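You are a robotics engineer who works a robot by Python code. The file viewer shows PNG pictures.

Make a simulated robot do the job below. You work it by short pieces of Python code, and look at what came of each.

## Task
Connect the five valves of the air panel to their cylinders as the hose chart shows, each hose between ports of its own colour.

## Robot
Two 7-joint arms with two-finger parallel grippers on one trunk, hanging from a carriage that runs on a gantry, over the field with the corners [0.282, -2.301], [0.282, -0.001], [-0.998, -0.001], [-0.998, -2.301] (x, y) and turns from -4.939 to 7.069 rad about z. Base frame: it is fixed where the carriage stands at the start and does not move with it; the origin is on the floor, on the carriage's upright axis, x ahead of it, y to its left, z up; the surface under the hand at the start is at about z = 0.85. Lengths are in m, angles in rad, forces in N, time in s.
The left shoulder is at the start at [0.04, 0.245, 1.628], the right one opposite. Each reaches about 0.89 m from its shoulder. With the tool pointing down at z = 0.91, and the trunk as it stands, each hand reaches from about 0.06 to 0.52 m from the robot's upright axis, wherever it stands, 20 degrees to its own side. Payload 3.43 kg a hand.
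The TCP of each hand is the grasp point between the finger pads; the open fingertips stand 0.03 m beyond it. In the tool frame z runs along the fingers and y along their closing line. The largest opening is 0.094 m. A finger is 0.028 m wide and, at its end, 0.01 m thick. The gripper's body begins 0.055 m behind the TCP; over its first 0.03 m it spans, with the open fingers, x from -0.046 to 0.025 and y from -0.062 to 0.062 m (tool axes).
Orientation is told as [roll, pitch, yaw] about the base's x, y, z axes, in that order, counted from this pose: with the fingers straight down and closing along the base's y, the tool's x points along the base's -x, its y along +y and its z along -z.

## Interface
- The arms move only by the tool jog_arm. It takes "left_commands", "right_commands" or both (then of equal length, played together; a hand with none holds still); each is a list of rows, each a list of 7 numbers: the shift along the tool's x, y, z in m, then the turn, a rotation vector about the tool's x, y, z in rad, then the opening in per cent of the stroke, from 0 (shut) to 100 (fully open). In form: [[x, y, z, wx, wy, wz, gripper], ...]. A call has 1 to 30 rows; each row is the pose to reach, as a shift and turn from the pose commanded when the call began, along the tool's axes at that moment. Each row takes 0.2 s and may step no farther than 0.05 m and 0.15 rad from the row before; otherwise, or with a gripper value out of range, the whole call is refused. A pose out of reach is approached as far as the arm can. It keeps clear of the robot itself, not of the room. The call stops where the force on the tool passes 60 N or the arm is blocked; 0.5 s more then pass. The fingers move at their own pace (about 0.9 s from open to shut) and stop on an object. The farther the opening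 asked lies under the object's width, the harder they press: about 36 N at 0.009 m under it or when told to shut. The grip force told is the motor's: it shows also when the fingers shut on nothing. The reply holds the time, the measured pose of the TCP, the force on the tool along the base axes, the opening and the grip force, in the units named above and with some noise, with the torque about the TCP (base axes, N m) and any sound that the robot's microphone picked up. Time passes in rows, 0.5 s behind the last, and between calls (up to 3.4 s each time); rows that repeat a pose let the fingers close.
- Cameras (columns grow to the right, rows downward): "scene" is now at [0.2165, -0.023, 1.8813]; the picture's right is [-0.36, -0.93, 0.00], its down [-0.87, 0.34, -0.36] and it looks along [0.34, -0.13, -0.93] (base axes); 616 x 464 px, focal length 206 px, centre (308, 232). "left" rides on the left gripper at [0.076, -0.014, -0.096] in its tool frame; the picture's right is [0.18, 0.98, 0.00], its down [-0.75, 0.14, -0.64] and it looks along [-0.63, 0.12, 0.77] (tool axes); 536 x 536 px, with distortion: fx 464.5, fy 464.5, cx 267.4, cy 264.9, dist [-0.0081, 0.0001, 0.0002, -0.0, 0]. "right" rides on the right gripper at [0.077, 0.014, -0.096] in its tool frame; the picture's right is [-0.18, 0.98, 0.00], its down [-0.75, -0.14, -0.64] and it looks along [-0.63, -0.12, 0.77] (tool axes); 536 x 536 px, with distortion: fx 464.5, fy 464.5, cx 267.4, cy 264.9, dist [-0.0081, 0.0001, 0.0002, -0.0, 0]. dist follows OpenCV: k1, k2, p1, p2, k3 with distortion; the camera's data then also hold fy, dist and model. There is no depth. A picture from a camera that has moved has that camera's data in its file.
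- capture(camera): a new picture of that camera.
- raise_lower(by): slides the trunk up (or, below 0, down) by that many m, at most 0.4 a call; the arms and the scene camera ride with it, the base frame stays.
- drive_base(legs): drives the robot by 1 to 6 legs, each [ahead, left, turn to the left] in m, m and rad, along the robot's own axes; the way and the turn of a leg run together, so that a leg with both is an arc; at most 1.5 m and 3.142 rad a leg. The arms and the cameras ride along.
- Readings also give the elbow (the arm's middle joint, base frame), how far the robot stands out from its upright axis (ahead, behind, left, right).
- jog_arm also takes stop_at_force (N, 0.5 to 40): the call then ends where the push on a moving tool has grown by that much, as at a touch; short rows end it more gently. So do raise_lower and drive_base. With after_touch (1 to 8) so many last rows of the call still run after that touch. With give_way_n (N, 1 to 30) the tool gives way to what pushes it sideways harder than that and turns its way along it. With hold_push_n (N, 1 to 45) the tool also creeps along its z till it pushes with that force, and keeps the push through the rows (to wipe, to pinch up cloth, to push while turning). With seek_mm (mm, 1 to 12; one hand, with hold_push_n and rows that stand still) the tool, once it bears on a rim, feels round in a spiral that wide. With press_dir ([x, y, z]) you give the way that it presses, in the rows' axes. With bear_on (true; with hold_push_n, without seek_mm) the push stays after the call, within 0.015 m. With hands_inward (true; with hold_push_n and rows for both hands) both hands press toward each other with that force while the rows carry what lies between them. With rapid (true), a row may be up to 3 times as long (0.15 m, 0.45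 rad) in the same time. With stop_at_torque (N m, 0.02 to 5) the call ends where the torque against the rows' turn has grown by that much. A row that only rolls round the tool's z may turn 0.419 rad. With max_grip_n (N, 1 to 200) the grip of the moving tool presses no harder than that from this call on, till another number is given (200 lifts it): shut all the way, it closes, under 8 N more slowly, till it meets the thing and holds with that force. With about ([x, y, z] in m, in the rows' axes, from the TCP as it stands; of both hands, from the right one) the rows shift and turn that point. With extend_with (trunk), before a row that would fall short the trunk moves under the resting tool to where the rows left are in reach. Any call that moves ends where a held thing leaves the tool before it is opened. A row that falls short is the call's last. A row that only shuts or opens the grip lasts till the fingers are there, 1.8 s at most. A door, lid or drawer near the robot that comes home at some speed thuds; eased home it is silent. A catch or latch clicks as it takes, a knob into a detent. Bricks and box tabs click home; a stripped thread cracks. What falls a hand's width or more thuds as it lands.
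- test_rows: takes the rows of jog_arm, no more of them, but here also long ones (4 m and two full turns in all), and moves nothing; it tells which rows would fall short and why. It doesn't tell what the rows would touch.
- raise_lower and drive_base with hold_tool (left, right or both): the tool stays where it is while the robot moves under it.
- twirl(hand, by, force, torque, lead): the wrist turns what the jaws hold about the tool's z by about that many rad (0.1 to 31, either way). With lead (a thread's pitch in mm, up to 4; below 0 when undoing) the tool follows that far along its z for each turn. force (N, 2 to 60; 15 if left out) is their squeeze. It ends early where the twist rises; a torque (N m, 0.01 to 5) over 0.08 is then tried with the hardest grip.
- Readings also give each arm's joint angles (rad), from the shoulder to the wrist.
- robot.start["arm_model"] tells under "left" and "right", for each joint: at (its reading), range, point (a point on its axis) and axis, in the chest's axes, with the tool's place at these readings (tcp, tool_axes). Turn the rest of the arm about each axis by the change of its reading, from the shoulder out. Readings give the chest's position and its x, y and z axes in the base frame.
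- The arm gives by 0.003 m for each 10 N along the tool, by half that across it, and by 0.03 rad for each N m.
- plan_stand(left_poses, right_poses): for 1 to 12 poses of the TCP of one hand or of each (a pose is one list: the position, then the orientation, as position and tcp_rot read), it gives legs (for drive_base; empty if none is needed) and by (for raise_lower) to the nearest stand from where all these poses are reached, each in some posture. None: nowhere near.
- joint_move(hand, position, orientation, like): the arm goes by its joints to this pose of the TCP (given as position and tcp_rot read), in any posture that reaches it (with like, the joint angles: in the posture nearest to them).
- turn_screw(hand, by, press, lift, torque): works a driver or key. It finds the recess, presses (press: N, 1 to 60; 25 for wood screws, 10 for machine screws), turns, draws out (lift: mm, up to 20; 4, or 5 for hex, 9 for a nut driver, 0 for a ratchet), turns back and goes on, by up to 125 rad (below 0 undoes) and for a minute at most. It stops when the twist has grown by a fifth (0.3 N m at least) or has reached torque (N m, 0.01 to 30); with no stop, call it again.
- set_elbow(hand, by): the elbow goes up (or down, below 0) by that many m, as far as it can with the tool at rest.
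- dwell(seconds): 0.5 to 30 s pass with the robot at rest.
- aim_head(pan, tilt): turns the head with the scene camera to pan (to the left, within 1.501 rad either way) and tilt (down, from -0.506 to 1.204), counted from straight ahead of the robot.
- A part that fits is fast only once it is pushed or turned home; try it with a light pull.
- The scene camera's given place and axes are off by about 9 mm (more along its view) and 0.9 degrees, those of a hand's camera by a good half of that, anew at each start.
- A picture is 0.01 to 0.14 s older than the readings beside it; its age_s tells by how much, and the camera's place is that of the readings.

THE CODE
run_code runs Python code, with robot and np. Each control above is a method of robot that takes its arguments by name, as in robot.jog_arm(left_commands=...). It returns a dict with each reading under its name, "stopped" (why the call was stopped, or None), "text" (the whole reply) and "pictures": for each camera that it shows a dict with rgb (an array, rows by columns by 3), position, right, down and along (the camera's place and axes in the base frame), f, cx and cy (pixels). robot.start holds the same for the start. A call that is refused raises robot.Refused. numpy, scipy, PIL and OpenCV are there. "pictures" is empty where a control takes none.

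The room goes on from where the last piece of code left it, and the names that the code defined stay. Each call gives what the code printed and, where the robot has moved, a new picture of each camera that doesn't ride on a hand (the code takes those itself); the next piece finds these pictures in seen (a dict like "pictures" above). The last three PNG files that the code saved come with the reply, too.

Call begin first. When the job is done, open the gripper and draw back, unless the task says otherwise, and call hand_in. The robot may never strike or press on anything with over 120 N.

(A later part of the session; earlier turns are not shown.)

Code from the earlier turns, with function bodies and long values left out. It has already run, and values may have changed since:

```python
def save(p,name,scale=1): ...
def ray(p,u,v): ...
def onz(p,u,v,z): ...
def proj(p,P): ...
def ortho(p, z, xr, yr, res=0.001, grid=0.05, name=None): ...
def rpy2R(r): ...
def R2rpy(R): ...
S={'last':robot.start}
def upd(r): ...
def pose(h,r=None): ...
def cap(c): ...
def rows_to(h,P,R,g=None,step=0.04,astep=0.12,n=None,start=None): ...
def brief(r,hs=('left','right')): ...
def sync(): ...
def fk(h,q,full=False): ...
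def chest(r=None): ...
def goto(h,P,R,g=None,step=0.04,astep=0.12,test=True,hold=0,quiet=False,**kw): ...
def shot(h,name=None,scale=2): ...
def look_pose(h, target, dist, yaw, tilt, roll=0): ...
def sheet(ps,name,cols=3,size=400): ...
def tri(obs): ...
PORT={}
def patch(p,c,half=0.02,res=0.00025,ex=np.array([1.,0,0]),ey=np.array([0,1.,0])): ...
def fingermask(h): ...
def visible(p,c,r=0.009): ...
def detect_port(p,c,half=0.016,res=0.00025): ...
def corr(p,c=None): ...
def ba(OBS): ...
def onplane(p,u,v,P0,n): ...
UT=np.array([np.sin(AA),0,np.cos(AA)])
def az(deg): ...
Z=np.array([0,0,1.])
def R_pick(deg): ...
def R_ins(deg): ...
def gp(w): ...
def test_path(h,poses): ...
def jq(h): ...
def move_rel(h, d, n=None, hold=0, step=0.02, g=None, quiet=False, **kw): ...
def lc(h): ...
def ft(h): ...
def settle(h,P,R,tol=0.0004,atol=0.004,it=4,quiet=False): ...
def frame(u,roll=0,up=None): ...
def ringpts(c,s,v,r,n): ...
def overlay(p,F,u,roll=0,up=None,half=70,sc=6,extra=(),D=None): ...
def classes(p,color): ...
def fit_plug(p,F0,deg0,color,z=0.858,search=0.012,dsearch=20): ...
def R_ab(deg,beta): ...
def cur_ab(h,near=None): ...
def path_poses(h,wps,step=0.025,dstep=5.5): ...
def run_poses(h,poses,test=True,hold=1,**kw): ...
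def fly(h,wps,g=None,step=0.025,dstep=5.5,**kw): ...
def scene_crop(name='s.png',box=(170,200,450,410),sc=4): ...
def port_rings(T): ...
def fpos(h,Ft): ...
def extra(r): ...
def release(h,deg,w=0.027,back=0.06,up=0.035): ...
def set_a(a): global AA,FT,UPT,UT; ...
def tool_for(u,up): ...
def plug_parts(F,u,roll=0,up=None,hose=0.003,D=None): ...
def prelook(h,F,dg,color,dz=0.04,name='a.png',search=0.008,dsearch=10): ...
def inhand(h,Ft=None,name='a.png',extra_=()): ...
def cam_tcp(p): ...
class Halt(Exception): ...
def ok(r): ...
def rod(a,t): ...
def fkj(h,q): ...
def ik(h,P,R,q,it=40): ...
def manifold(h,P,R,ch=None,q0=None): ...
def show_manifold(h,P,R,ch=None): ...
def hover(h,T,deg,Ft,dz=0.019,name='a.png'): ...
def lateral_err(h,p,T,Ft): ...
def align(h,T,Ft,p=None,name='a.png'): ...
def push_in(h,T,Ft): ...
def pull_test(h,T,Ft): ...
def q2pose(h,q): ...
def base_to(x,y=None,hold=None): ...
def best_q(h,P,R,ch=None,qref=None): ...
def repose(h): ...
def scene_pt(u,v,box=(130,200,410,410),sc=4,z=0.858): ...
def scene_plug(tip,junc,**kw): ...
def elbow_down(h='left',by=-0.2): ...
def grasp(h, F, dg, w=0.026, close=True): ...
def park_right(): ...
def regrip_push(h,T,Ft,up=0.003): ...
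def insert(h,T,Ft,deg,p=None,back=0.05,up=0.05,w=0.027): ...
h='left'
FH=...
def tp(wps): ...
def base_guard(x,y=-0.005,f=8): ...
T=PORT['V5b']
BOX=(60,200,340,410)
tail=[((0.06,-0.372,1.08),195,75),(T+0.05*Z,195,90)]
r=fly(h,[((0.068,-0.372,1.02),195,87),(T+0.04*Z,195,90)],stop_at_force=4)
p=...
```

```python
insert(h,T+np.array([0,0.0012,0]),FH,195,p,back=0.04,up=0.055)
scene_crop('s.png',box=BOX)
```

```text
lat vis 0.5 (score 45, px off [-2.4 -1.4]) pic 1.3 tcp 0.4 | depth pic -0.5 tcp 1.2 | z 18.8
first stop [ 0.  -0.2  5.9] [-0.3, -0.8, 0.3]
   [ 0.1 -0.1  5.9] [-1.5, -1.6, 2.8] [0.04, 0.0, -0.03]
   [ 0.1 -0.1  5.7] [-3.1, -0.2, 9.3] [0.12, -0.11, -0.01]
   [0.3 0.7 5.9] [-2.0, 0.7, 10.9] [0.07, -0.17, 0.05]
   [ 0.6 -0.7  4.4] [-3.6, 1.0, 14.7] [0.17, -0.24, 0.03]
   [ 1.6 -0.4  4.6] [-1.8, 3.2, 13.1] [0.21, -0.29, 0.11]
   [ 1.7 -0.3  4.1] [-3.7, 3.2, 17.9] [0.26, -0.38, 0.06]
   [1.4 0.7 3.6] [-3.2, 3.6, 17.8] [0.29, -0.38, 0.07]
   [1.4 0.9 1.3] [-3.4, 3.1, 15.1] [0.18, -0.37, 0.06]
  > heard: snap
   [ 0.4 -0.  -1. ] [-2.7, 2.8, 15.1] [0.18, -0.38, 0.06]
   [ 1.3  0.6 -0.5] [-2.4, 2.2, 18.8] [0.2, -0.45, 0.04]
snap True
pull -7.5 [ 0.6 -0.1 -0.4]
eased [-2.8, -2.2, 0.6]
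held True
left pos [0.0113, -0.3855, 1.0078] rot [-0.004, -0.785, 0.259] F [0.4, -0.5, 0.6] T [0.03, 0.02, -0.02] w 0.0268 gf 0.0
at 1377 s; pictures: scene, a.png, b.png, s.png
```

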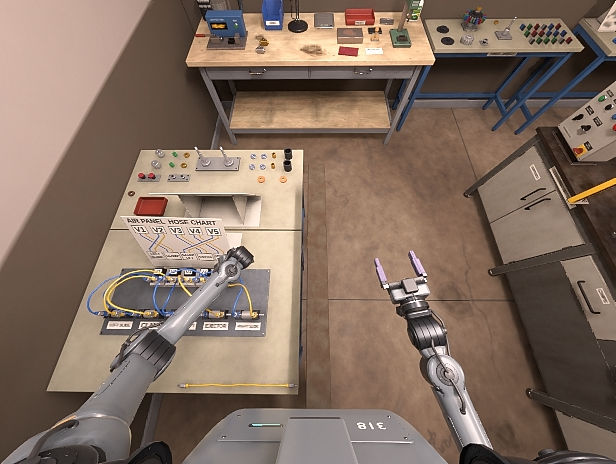

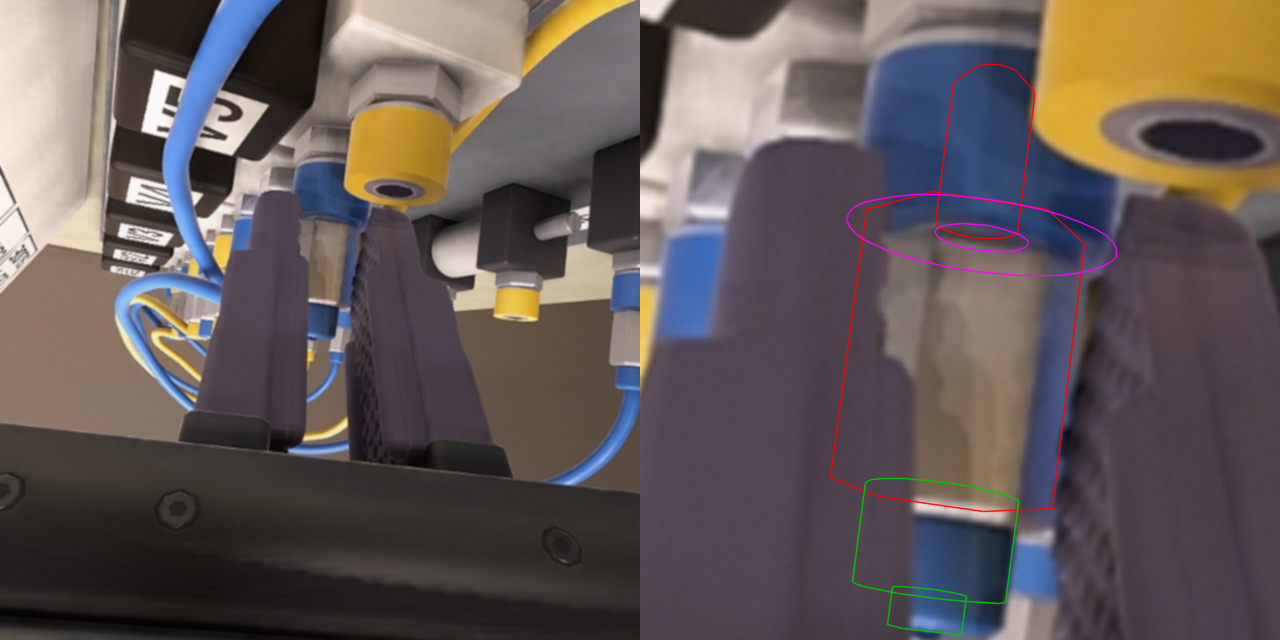

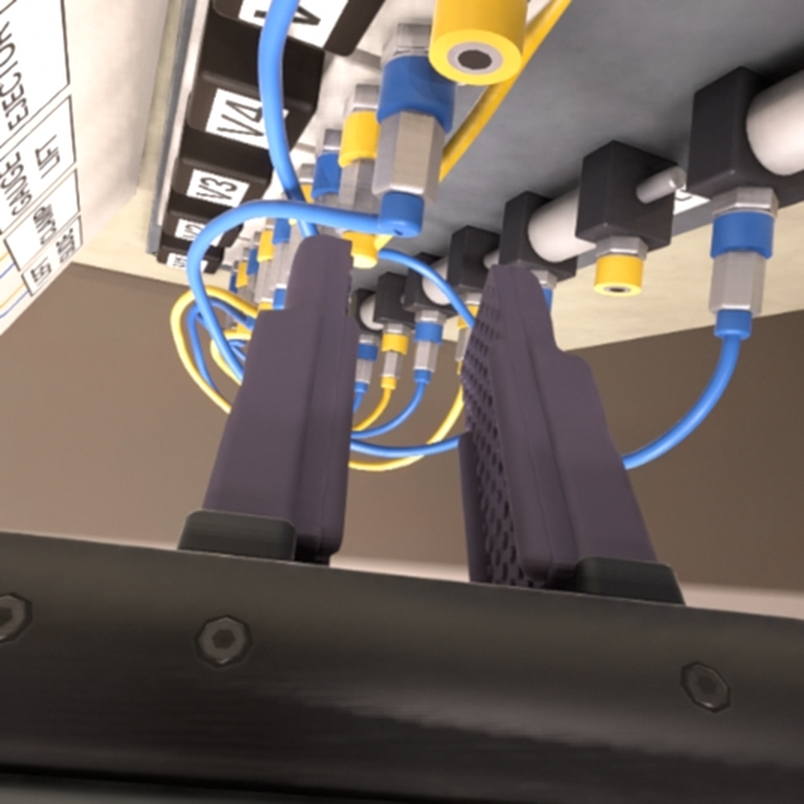

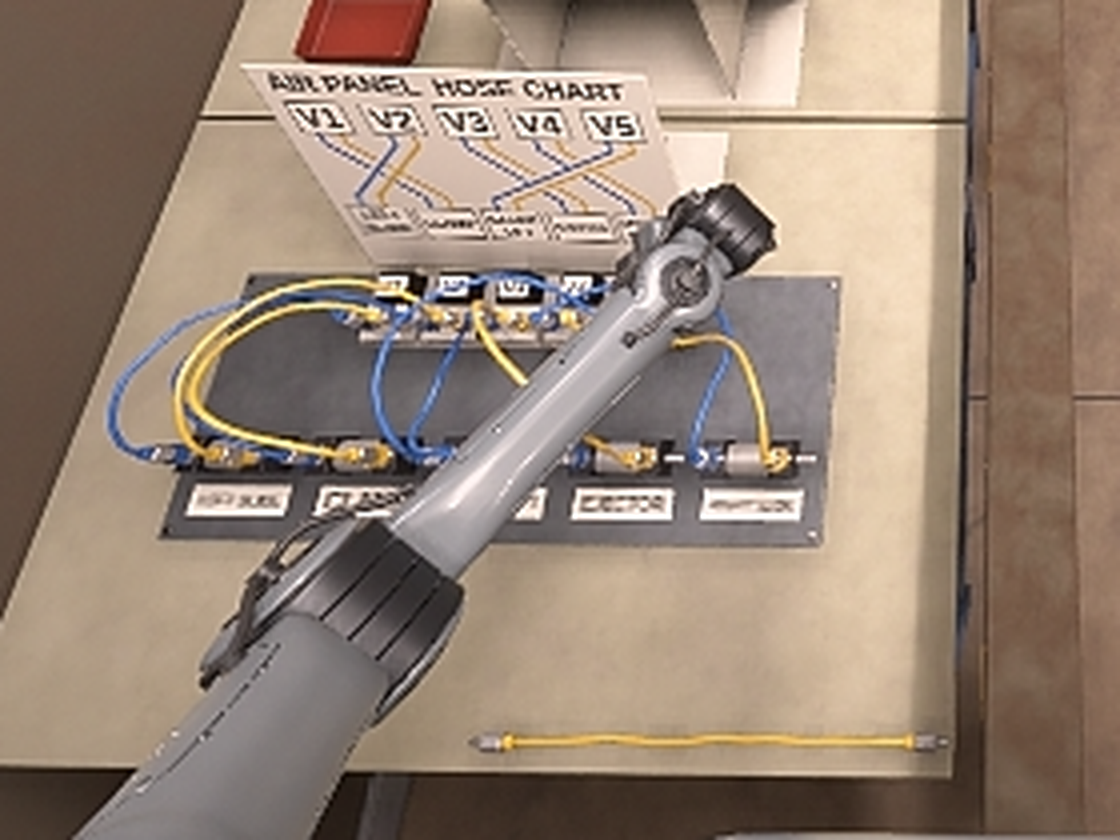

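```python
r=fly(h,[((0.01,-0.37,1.08),180,75),((-0.02,-0.30,1.13),130,70),((-0.04,-0.16,1.10),100,70),((-0.02,-0.08,1.02),70,55),((0.03,-0.03,1.02),45,40)],g=40); jq(h)
if r is not None:
    elbow_down()
    r=fly(h,[((0.12,0.04,0.95),10,20)],g=65); jq(h)
if r is not None:
    F,dg=prelook(h,(0.159,0.043),0,'y',search=0.012)
```

```text
left pos [0.0217, -0.0349, 1.058] rot [-0.001, 0.091, -2.354] F [0.3, 0.5, 0.7] T [0.0, -0.02, -0.01] w 0.0379 gf 0.0
left q [-0.689, 1.422, -0.789, 2.105, -0.19, -0.71, 0.791] elbow [0.2024, -0.0149, 1.5541]
left q [-1.107, 1.276, -0.271, 2.105, -0.293, -0.726, 0.674] elbow [0.1918, 0.0353, 1.5458]
left pos [0.1043, 0.0372, 0.9845] rot [0.002, 0.433, -2.967] F [-0.3, -0.6, -0.1] T [-0.01, 0.0, 0.03] w 0.0606 gf 0.0
left q [-0.73, 1.133, -0.881, 1.742, 0.208, -0.918, -0.227] elbow [0.1647, 0.0503, 1.4868]
left pos [0.1282, 0.0415, 0.9221] rot [0.002, 0.791, -3.134] F [-0.7, -0.1, -0.4] T [-0.01, 0.01, 0.03] w 0.0606 gf 0.1
fit [0.1595 0.0437 0.858 ] 1.3 -7.1
left q [-0.417, 0.813, -1.265, 1.265, 0.679, -1.105, -0.635] elbow [0.0917, 0.0488, 1.3858]
at 1390 s; pictures: scene, a.png
```

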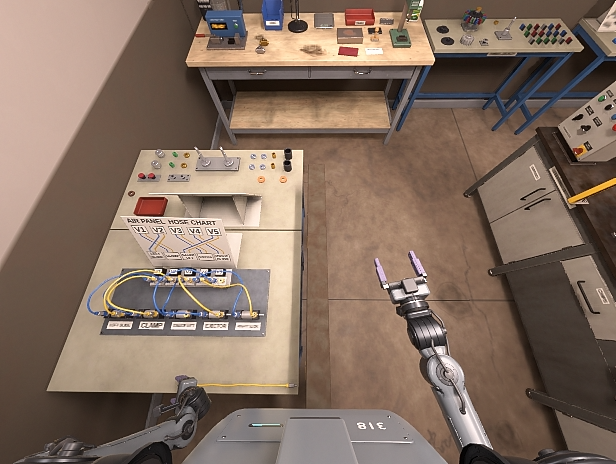

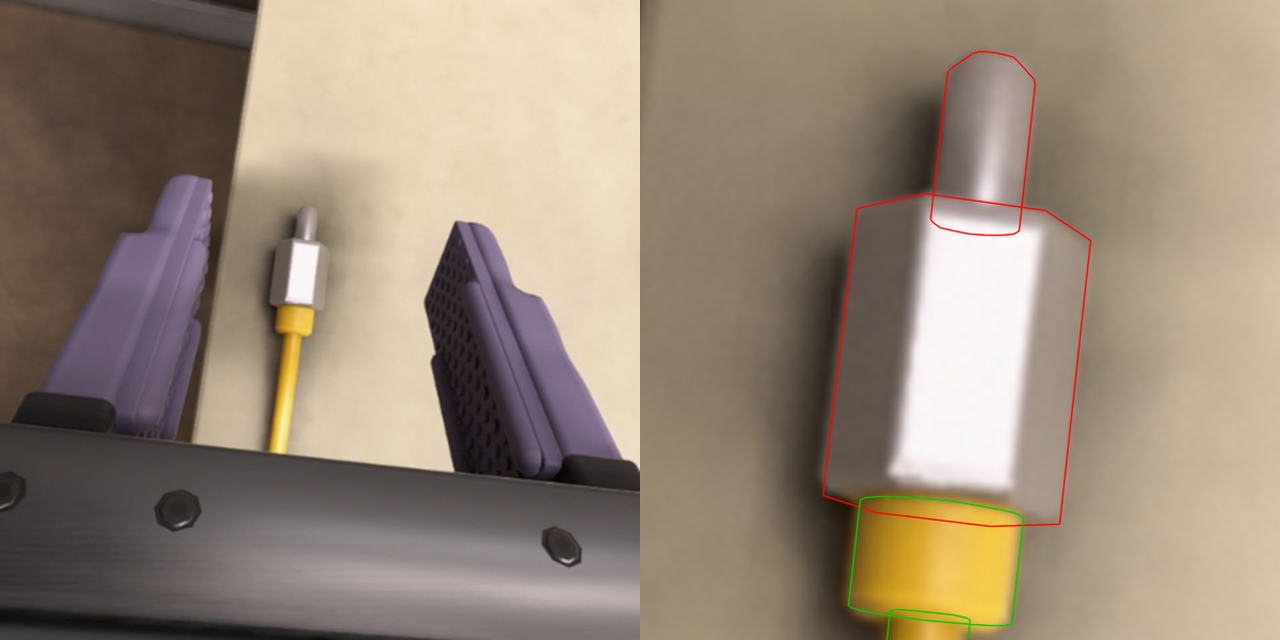

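```python
r=grasp(h,F,dg,0.026)
if r is not None:
    r=fly(h,[((F[0],F[1],0.895),dg,0),((0.17,-0.07,0.95),0,25)]); elbow_down()
    base_to(-0.20,-0.005); print(fpos(h,FH))
    inhand(h,FH,'a.png')
    BOX=(100,200,380,410)
    scene_crop('s.png',box=BOX)
```

```text
lc [0.1395 0.0439 0.8515] err [-2.1 -0.3  0.3] None
left pos [0.1283, 0.0433, 0.8826] rot [-0.007, 0.783, -3.126] F [-0.8, -1.0, 0.0] T [-0.01, -0.01, -0.01] w 0.0169 gf 35.6
left pos [0.1553, -0.0696, 0.9836] rot [0.004, 0.344, 3.142] F [0.0, 0.3, -0.5] T [-0.01, 0.01, -0.02] w 0.0169 gf 36.0
left q [-0.628, -0.129, 0.763, 1.689, -0.12, -0.901, -2.147] elbow [-0.1538, 0.1359, 1.3353]
base [-0.2024, -0.0054, -1.561] None
[ 0.34433754 -0.06773616  0.95003317]
at 1402 s; pictures: scene, a.png, s.png
```

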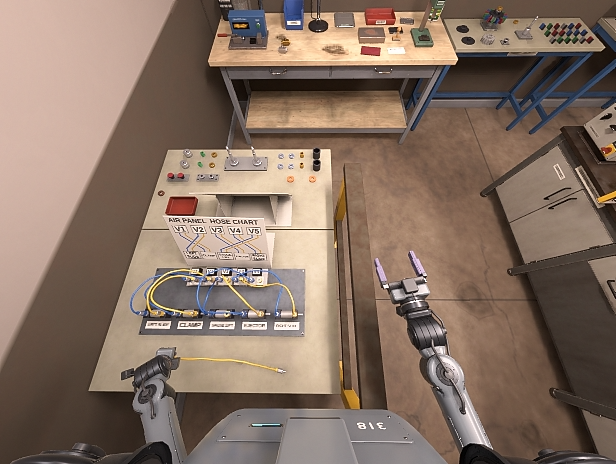

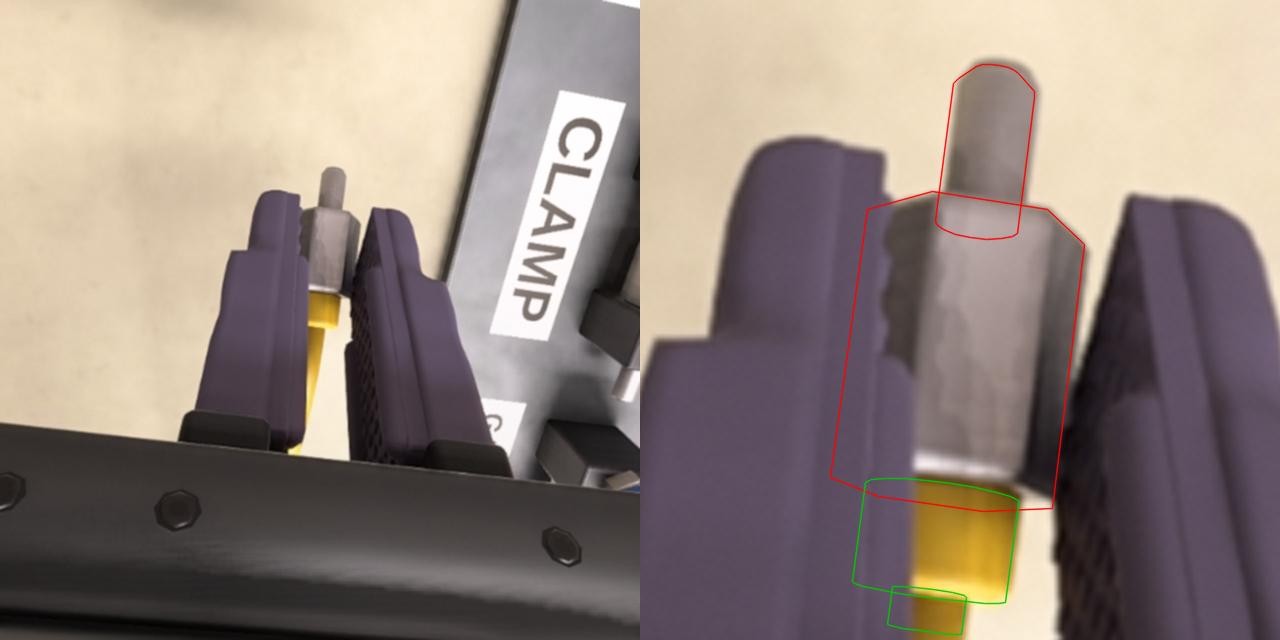

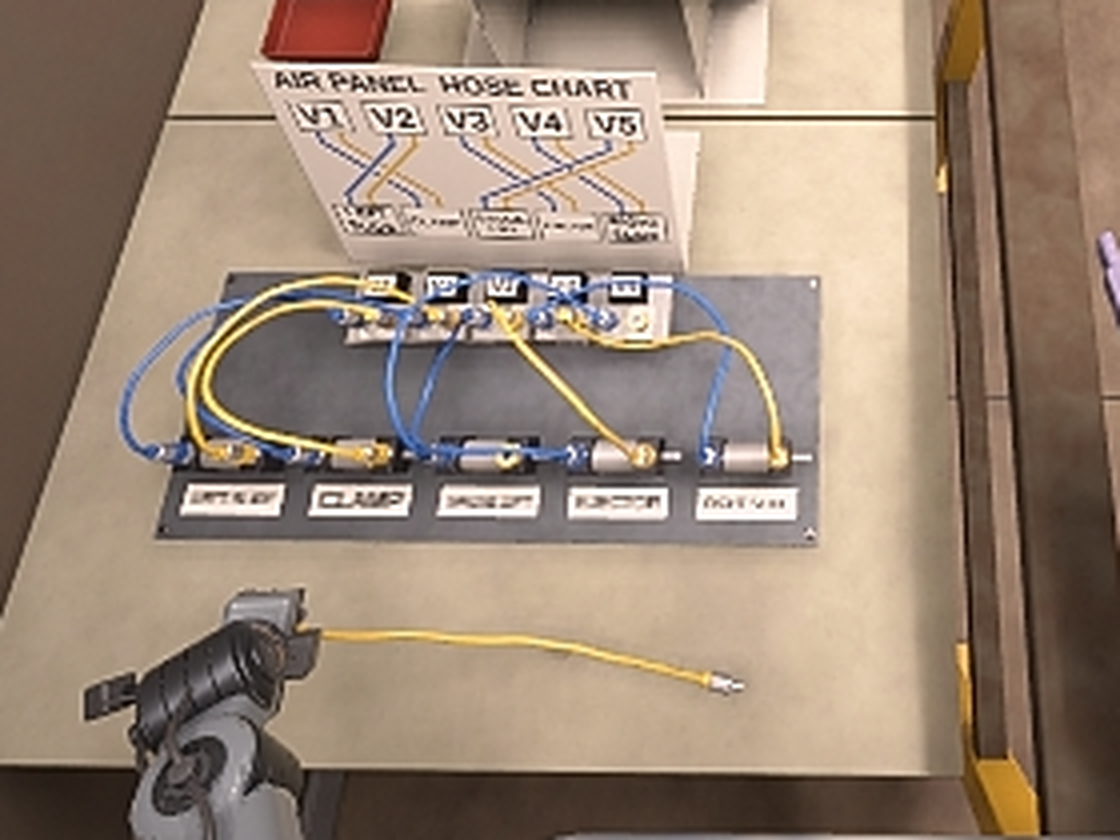

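```python
T=PORT['C3y']
r=fly(h,[((0.26,-0.09,0.965),45,65),((0.175,-0.14,0.947),85,88)],step=0.018); jq(h)
if r is not None:
    r=fly(h,[((T[0],T[1],0.946),90,90)],step=0.008,stop_at_force=4); jq(h)
if r is not None:
    p=hover(h,T,90,FH); print(S['last']['left_contact_force'])
scene_crop('s.png',box=BOX)
```

```text
left pos [0.1774, -0.1158, 0.9772] rot [0.001, -0.749, -1.654] F [-0.6, -0.1, 0.0] T [0.05, 0.0, 0.02] w 0.0169 gf 36.2
left q [-0.726, -0.195, 0.803, 1.543, -0.841, -0.093, -0.278] elbow [-0.0044, 0.1656, 1.3609]
left pos [0.1614, -0.2033, 0.9749] rot [-0.004, -0.789, -1.577] F [0.2, -0.3, 0.4] T [0.0, -0.02, 0.02] w 0.0169 gf 36.3
left q [-0.641, -0.192, 0.651, 1.578, -0.637, -0.148, -0.197] elbow [-0.0011, 0.138, 1.3405]
settle 1 [-0.3 -0.2 -0.7] [-0.003 -0.006 -0.001]
[0.6, 0.4, 0.2]
at 1414 s; pictures: scene, a.png, s.png
```

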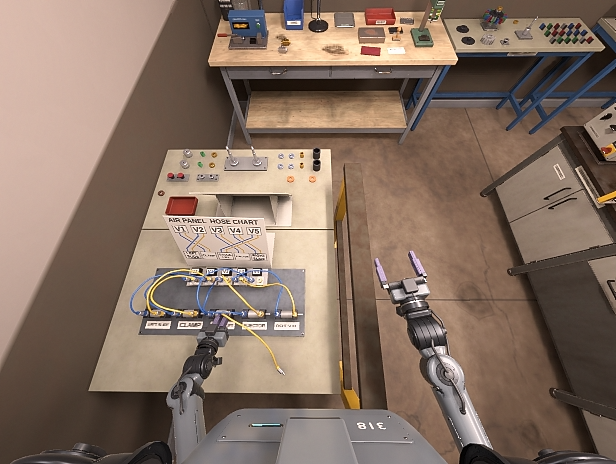

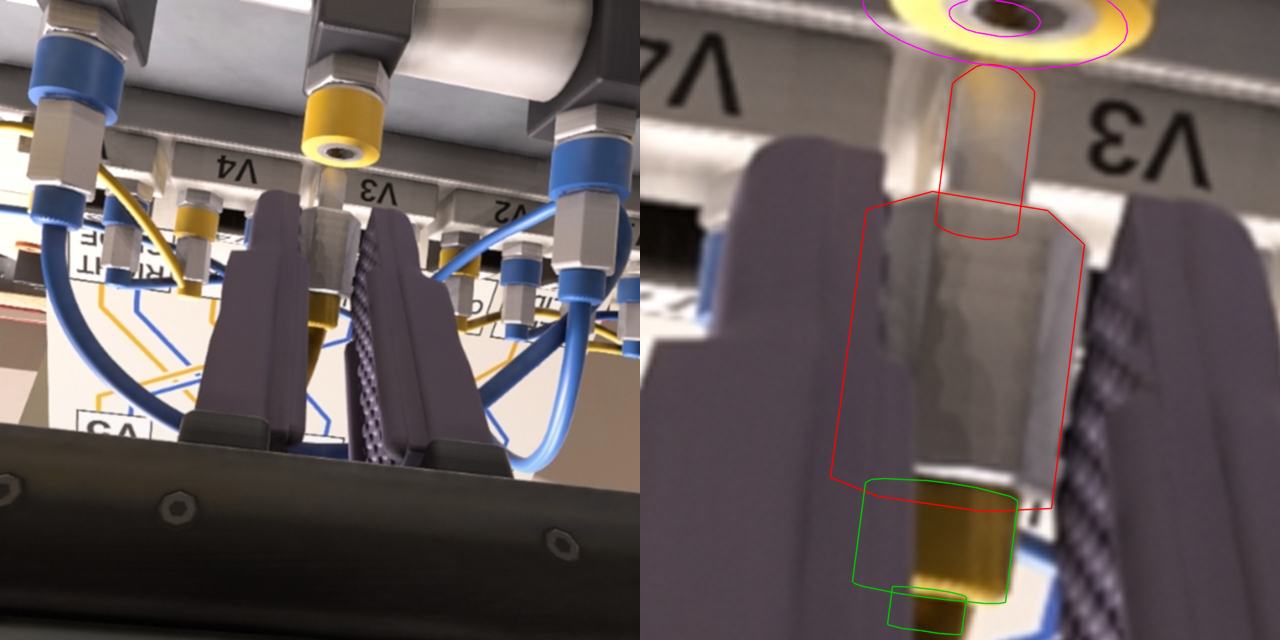

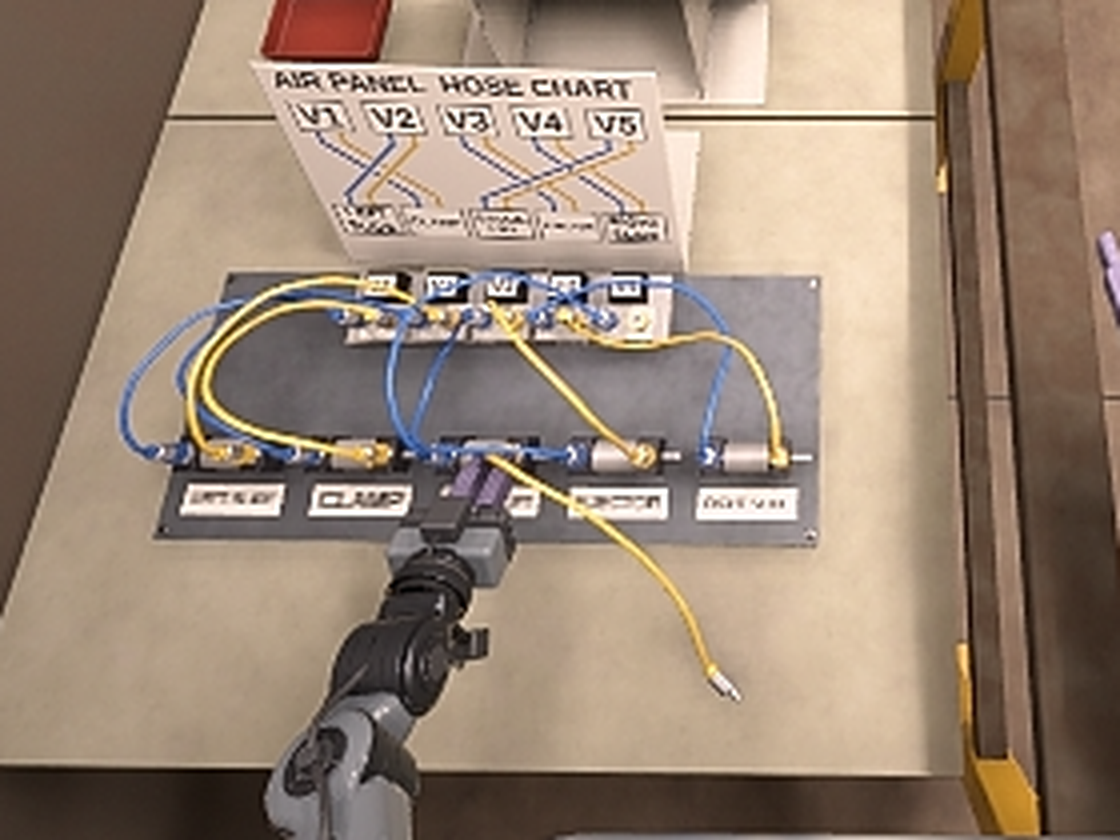

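```python
insert(h,T,FH,90,p,back=0.06,up=0.04)
scene_crop('s.png',box=BOX)
```

```text
lat vis 1.3 (score 101, px off [ 6.2 -0.8]) pic -0.7 tcp 0.1 | depth pic -1.2 tcp 0.3 | z 18.4
lat vis -0.0 (score 109, px off [2.2 1. ]) pic -0.8 tcp -0.8 | depth pic 0.0 tcp -0.8 | z 17.8
first stop [-0.1 -0.5  7.4] [0.1, 0.3, -0.6]
   [-0.2 -0.5  7.4] [-0.2, 0.3, 3.3] [-0.06, 0.04, 0.0]
   [-0.2 -0.5  7.4] [-2.0, 1.1, 6.3] [-0.08, 0.01, 0.0]
   [-0.  -0.5  6.9] [-1.0, 2.6, 10.4] [-0.16, 0.08, -0.06]
   [-0.8 -0.8  5.1] [-1.7, 1.8, 12.0] [-0.17, 0.07, -0.02]
   [ 0.4 -0.1  5.1] [-2.2, 3.1, 14.6] [-0.28, 0.09, -0.02]
   [ 0.4 -0.4  4.9] [-1.7, 1.2, 16.2] [-0.35, 0.06, -0.04]
   [ 0.1 -1.4  4.2] [-2.1, 1.2, 17.8] [-0.43, 0.09, -0.08]
   [ 0.7 -1.4  0.5] [-3.0, 2.0, 14.3] [-0.35, 0.03, -0.09]
   [ 0.6 -1.3  0.3] [-2.0, 2.1, 18.6] [-0.4, 0.12, -0.05]
   [ 0.6 -1.3  0.2] [-3.4, 4.0, 21.8] [-0.4, 0.09, -0.04]
   [ 0.5 -1.3  0.2] [-3.6, 4.0, 24.7] [-0.43, 0.07, -0.04]
snap False
held False
Traceback (most recent call last):
  File "code184", line 1, in <module>
    insert(h,T,FH,90,p,back=0.06,up=0.04)
    ~~~~~~^^^^^^^^^^^^^^^^^^^^^^^^^^^^^^^
  File "code86", line 9, in insert
    if not held: raise Halt('not seated')
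                 ^^^^^^^^^^^^^^^^^^^^^^^^
Halt: not seated
at 1426 s; pictures: scene, a.png
```

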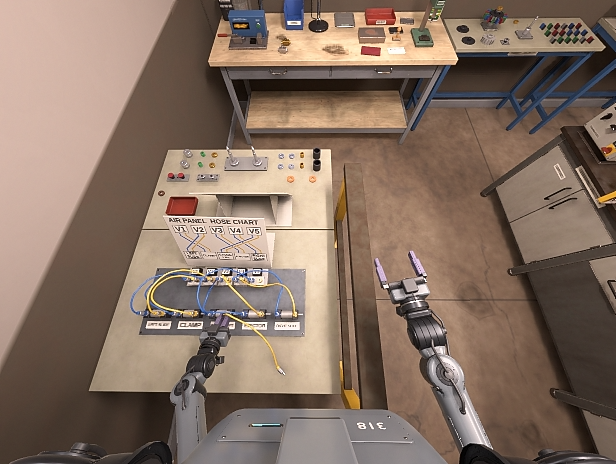

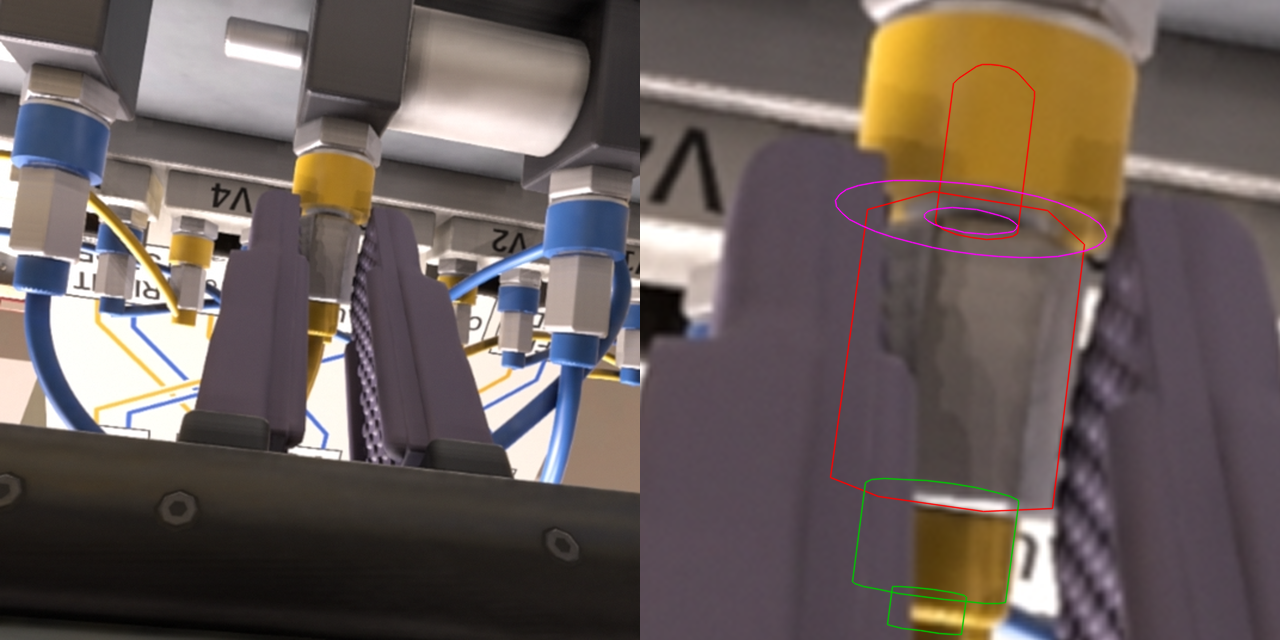

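```python
sn=regrip_push(h,T,FH,up=0.003); print('snap',sn)
held=pull_test(h,T,FH) if sn else False; print(held)
inhand(h,FH,'a.png',port_rings(T))
if held:
    ok(release(h,90,back=0.06,up=0.04)); shot(h,'b.png',1.3)
    scene_crop('s.png',box=BOX)
```

```text
left pos [0.1609, -0.2037, 0.954] rot [0.002, -0.796, -1.572] F [-0.1, 0.6, 4.4] T [-0.19, -0.01, 0.0] w 0.0169 gf 36.0
left pos [0.1601, -0.2031, 0.9564] rot [0.003, -0.789, -1.573] F [0.2, -1.5, -0.3] T [-0.01, 0.01, -0.01] w 0.0169 gf 36.1
   [-0.3 -0.4  2.4] [-0.5, 0.3, 4.1] [-0.06, 0.01, -0.03]
   [-0.2 -0.4  2.4] [-0.8, 2.5, 8.8] [-0.18, 0.06, -0.04]
  > heard: snap
   [-0.3 -0.3  2.2] [-1.3, 1.7, 11.8] [-0.21, 0.08, -0.02]
   [-0.3  0.3  0. ] [-1.5, 2.6, 12.5] [-0.21, 0.08, -0.02]
   [-0.3  0.3 -0.2] [-1.9, 3.1, 16.1] [-0.34, 0.05, -0.05]
snap True
pull -5.8 [-0.4  0.5 -0.1]
eased [-1.5, 1.0, 0.1]
True
left pos [0.1606, -0.1411, 0.9946] rot [0.002, -0.783, -1.571] F [0.1, -0.3, 0.1] T [0.02, 0.0, -0.02] w 0.0267 gf 0.0
at 1442 s; pictures: scene, a.png, b.png, s.png
```

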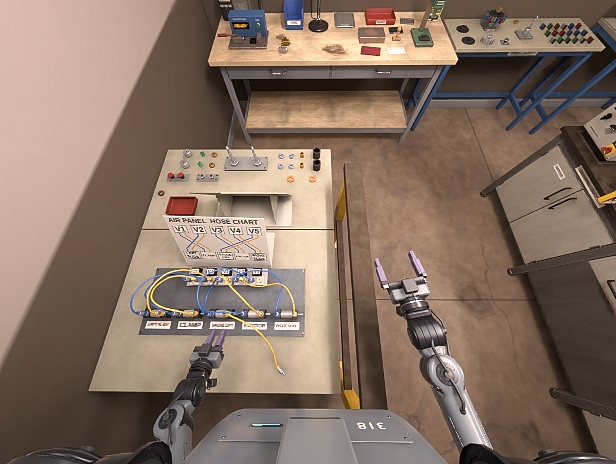

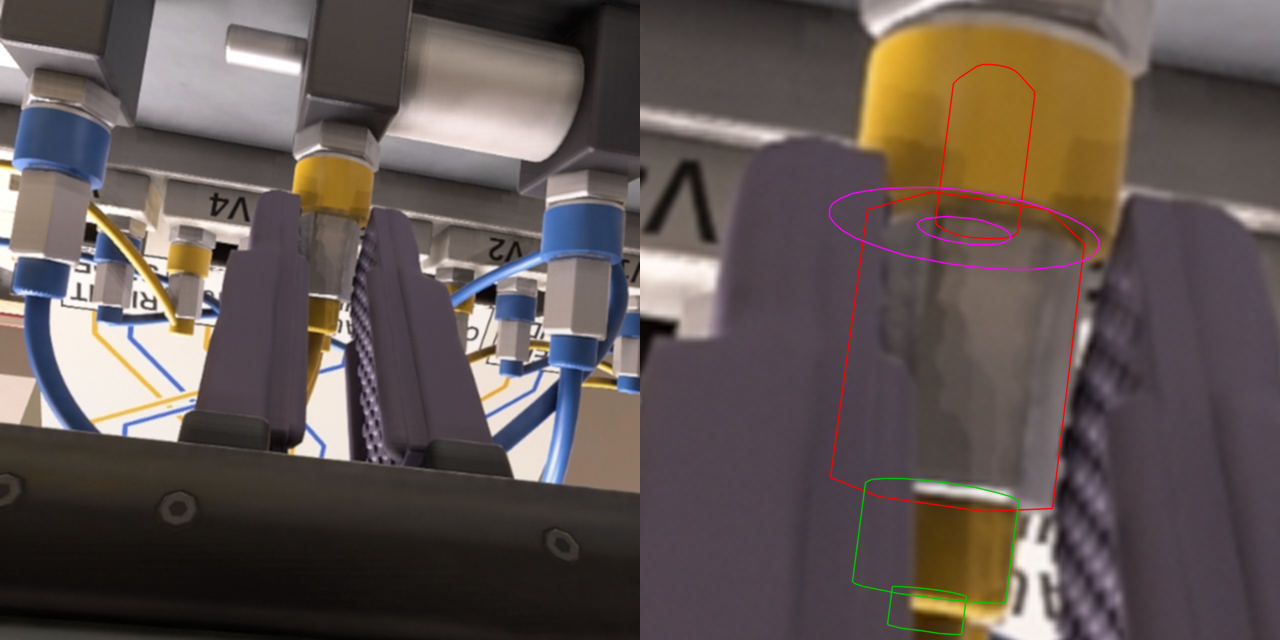

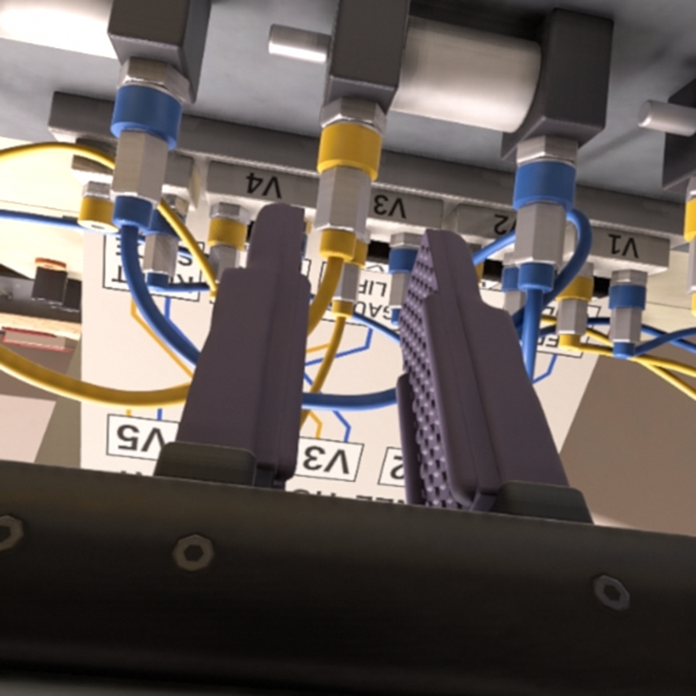

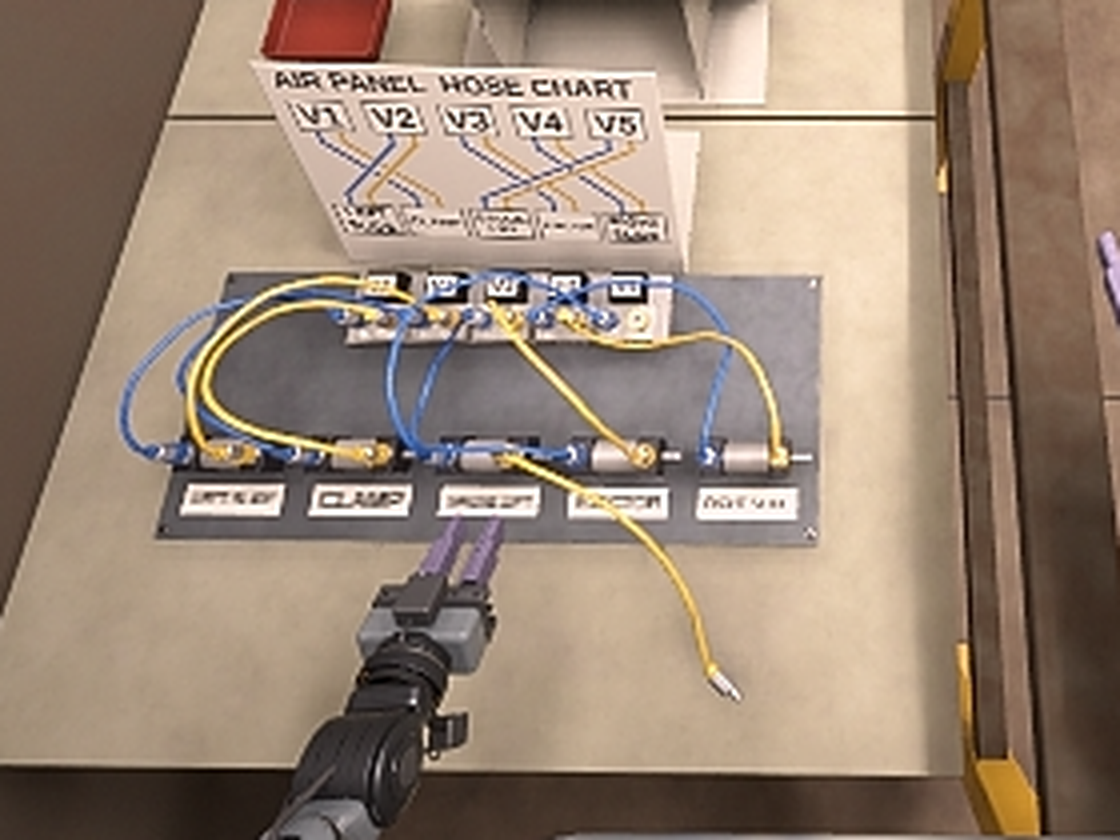

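```python
Fb,db=scene_plug((740,699),(714,673),box=BOX)
wp=[((0.12,-0.08,1.06),100,60),((0.0,-0.02,1.05),130,30),((Fb[0]+0.005,Fb[1],0.96),142,10)]
tp(wp)
r=fly(h,wp,g=55); jq(h)
if r is not None:
    r=fly(h,[((Fb[0],Fb[1],0.91),142,0)],g=60,hold=3)
if r is not None:
    p=corr(shot(h)); F,dg,s_=fit_plug(p,np.array([Fb[0],Fb[1],0.858]),db,'y',search=0.012,dsearch=20); print('fit',F.round(4),round(dg,1),round(s_,1))
    sheet([p['rgb'],overlay(p,F,az(dg),half=60,sc=5)],'a.png',cols=2,size=640); jq(h)
```

```text
scene plug [-0.085  0.002  0.858] 141
19 every row is in reach
left pos [-0.0621, -0.0155, 0.9889] rot [-0.009, 0.603, -0.667] F [-0.1, -0.1, 0.9] T [0.02, 0.01, -0.03] w 0.0519 gf 0.2
left q [-0.529, 0.599, -0.538, 1.738, -0.984, -0.597, 2.412] elbow [0.2209, 0.0847, 1.3612]
left pos [-0.0607, -0.0154, 0.9347] rot [0.006, 0.788, -0.66] F [0.1, 0.5, 1.0] T [-0.01, -0.02, -0.02] w 0.0568 gf 0.0
fit [-0.0818 -0.0018  0.858 ] 139.4 -4.0
left q [-0.351, 0.494, -0.571, 1.339, -1.098, -0.377, 2.274] elbow [0.1895, 0.039, 1.3282]
at 1450 s; pictures: scene, a.png
```

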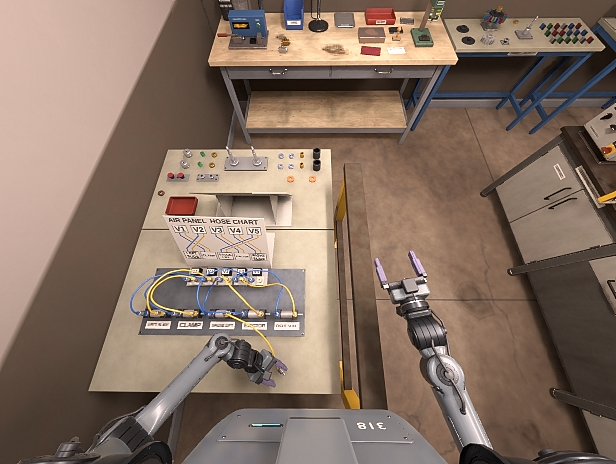

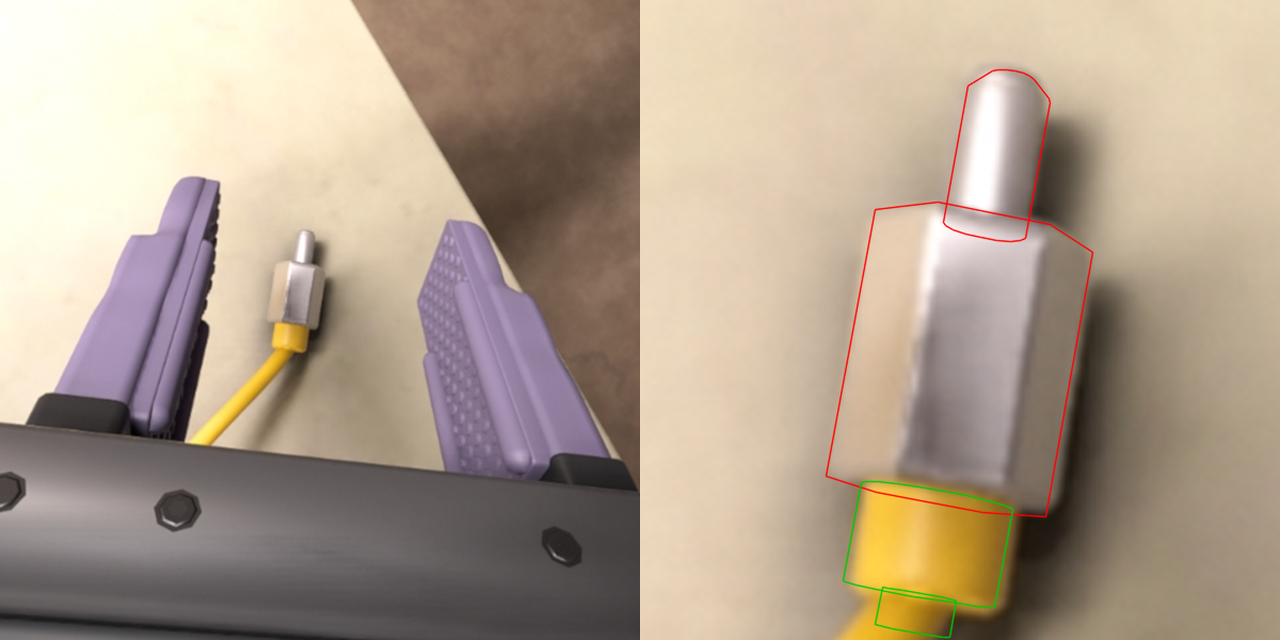

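```python
r=grasp(h,F,141,0.028)
if r is not None:
    r=fly(h,[((F[0]+0.004,F[1]-0.004,0.90),141,0),((-0.02,-0.07,1.02),135,35)]); elbow_down()
    inhand(h,FH,'a.png')
    scene_crop('s.png',box=BOX)
```

```text
lc [-0.0685 -0.0109  0.8505] err [-0.2  2.6 -0.7] stopped in row 7 (left hand): the force on the tool changed by as much as was asked; the commanded pose now lies on the row's line, as far along as the tool got
left pos [-0.06, -0.0187, 0.8821] rot [0.007, 0.786, -0.675] F [0.7, -1.3, -0.7] T [0.02, 0.0, -0.01] w 0.0171 gf 35.9
left pos [-0.0103, -0.075, 1.0565] rot [0.0, 0.176, -0.783] F [0.4, 0.6, -0.5] T [0.01, 0.02, 0.01] w 0.0171 gf 36.0
left q [-0.709, 0.599, -0.342, 2.122, -0.902, -1.105, 2.274] elbow [0.2238, 0.1233, 1.389]
at 1460 s; pictures: scene, a.png, s.png
```

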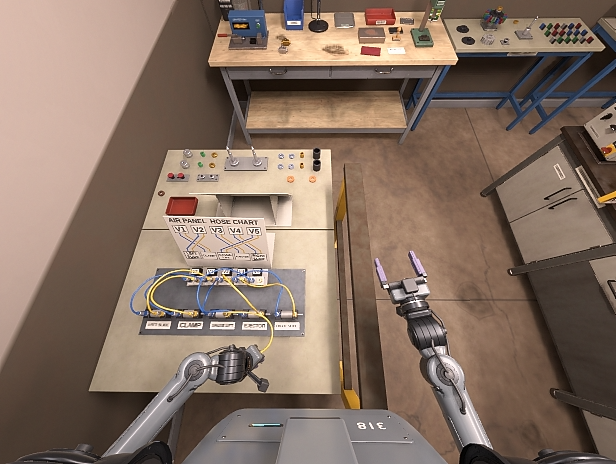

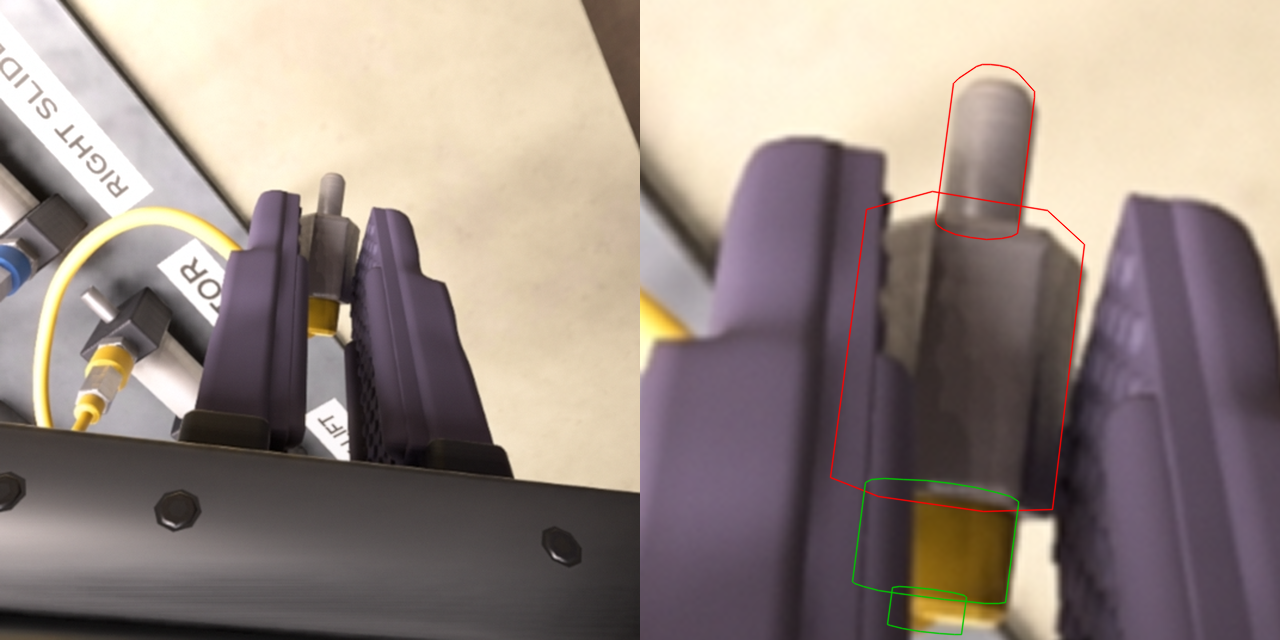

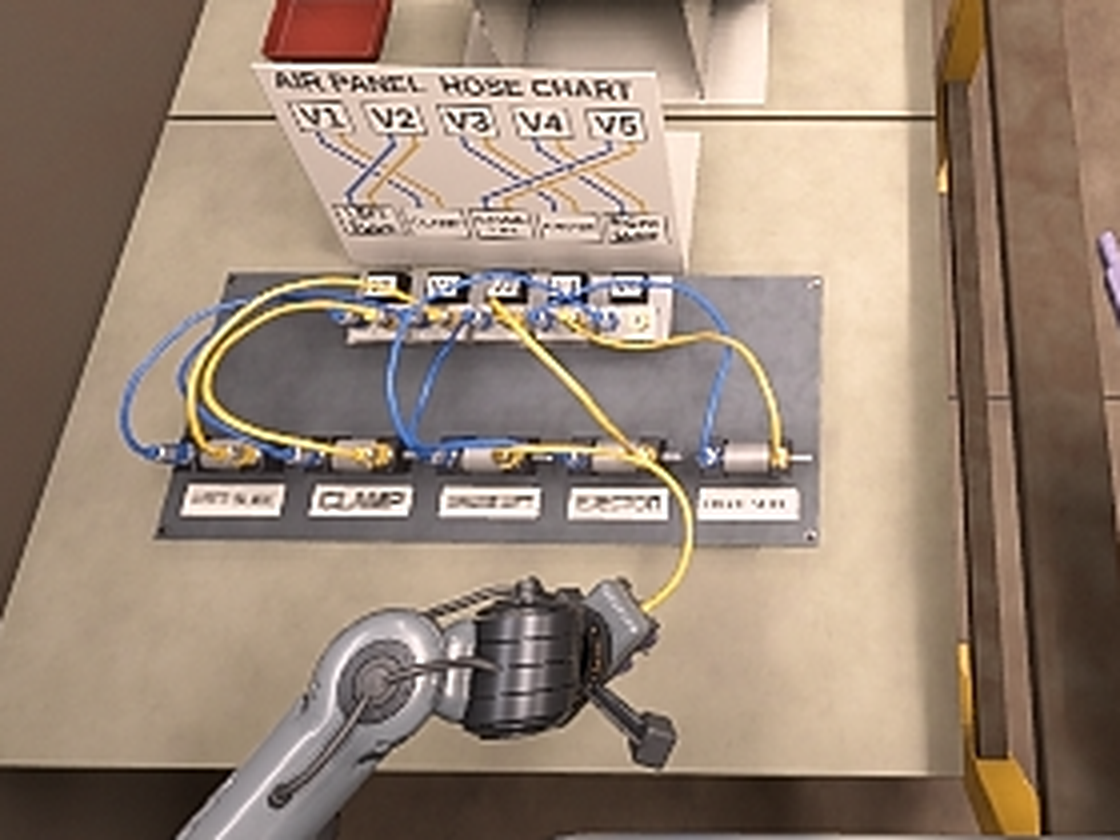

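```python
FH2=FH-0.0012*UT
T=PORT['V5y']
try: base_to(-0.40,-0.005,hold='left')
except Halt as e: print(e)
jq(h); print(fpos(h,FH))
tail=[((0.025,-0.372,1.08),195,75),(T+0.05*Z,195,90)]
for o in [[((0.05,-0.15,1.20),100,60),((0.05,-0.30,1.22),100,78),((0.02,-0.36,1.18),115,80),((0.015,-0.37,1.14),160,75)],
          [((0.06,-0.16,1.18),110,65),((0.04,-0.30,1.20),115,80),((0.015,-0.37,1.14),160,78)]]:
    tp(o+tail)
```

```text
base [-0.3998, -0.004, -1.568] None
left q [-0.988, 0.929, 0.094, 1.993, -0.902, -0.578, 2.187] elbow [0.12, 0.1083, 1.4864]
[-0.01519804 -0.06986869  1.01948584]
41 every row is in reach
35 every row is in reach
at 1464 s; pictures: scene
```

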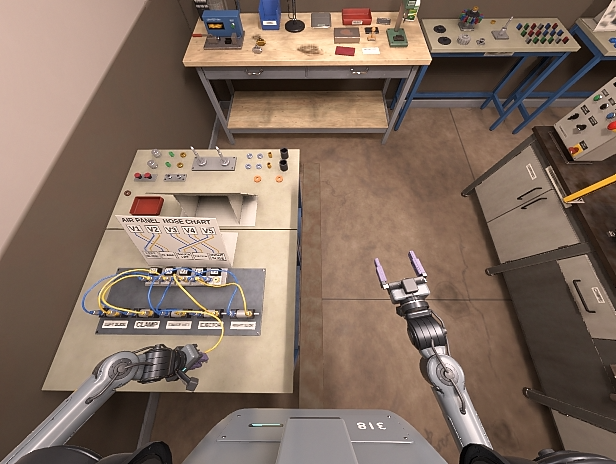

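```python
r=fly(h,[((0.06,-0.15,1.21),100,60),((0.06,-0.30,1.24),100,78)],stop_at_force=4); jq(h)
shot(h,'a.png',1.2)
if r is not None:
    r=fly(h,[((0.03,-0.37,1.20),115,80)],stop_at_force=4); jq(h)
    shot(h,'b.png',1.2)
BOX=(60,200,340,410)
scene_crop('s.png',box=BOX)
```

```text
left pos [0.0563, -0.2818, 1.2729] rot [-0.001, -0.574, -1.392] F [0.1, -0.5, -0.4] T [0.0, 0.0, -0.01] w 0.0171 gf 36.5
left q [-0.836, 0.6, 0.808, 2.4, -1.162, -0.667, 1.497] elbow [0.0566, 0.1419, 1.431]
left pos [0.0222, -0.3536, 1.2322] rot [-0.001, -0.614, -1.137] F [-0.2, -0.4, -0.5] T [0.01, -0.01, 0.01] w 0.0171 gf 36.0
left q [-0.548, 0.585, 0.382, 2.279, -0.894, -1.093, 1.513] elbow [0.0419, 0.0773, 1.3715]
at 1483 s; pictures: scene, a.png, b.png, s.png
```

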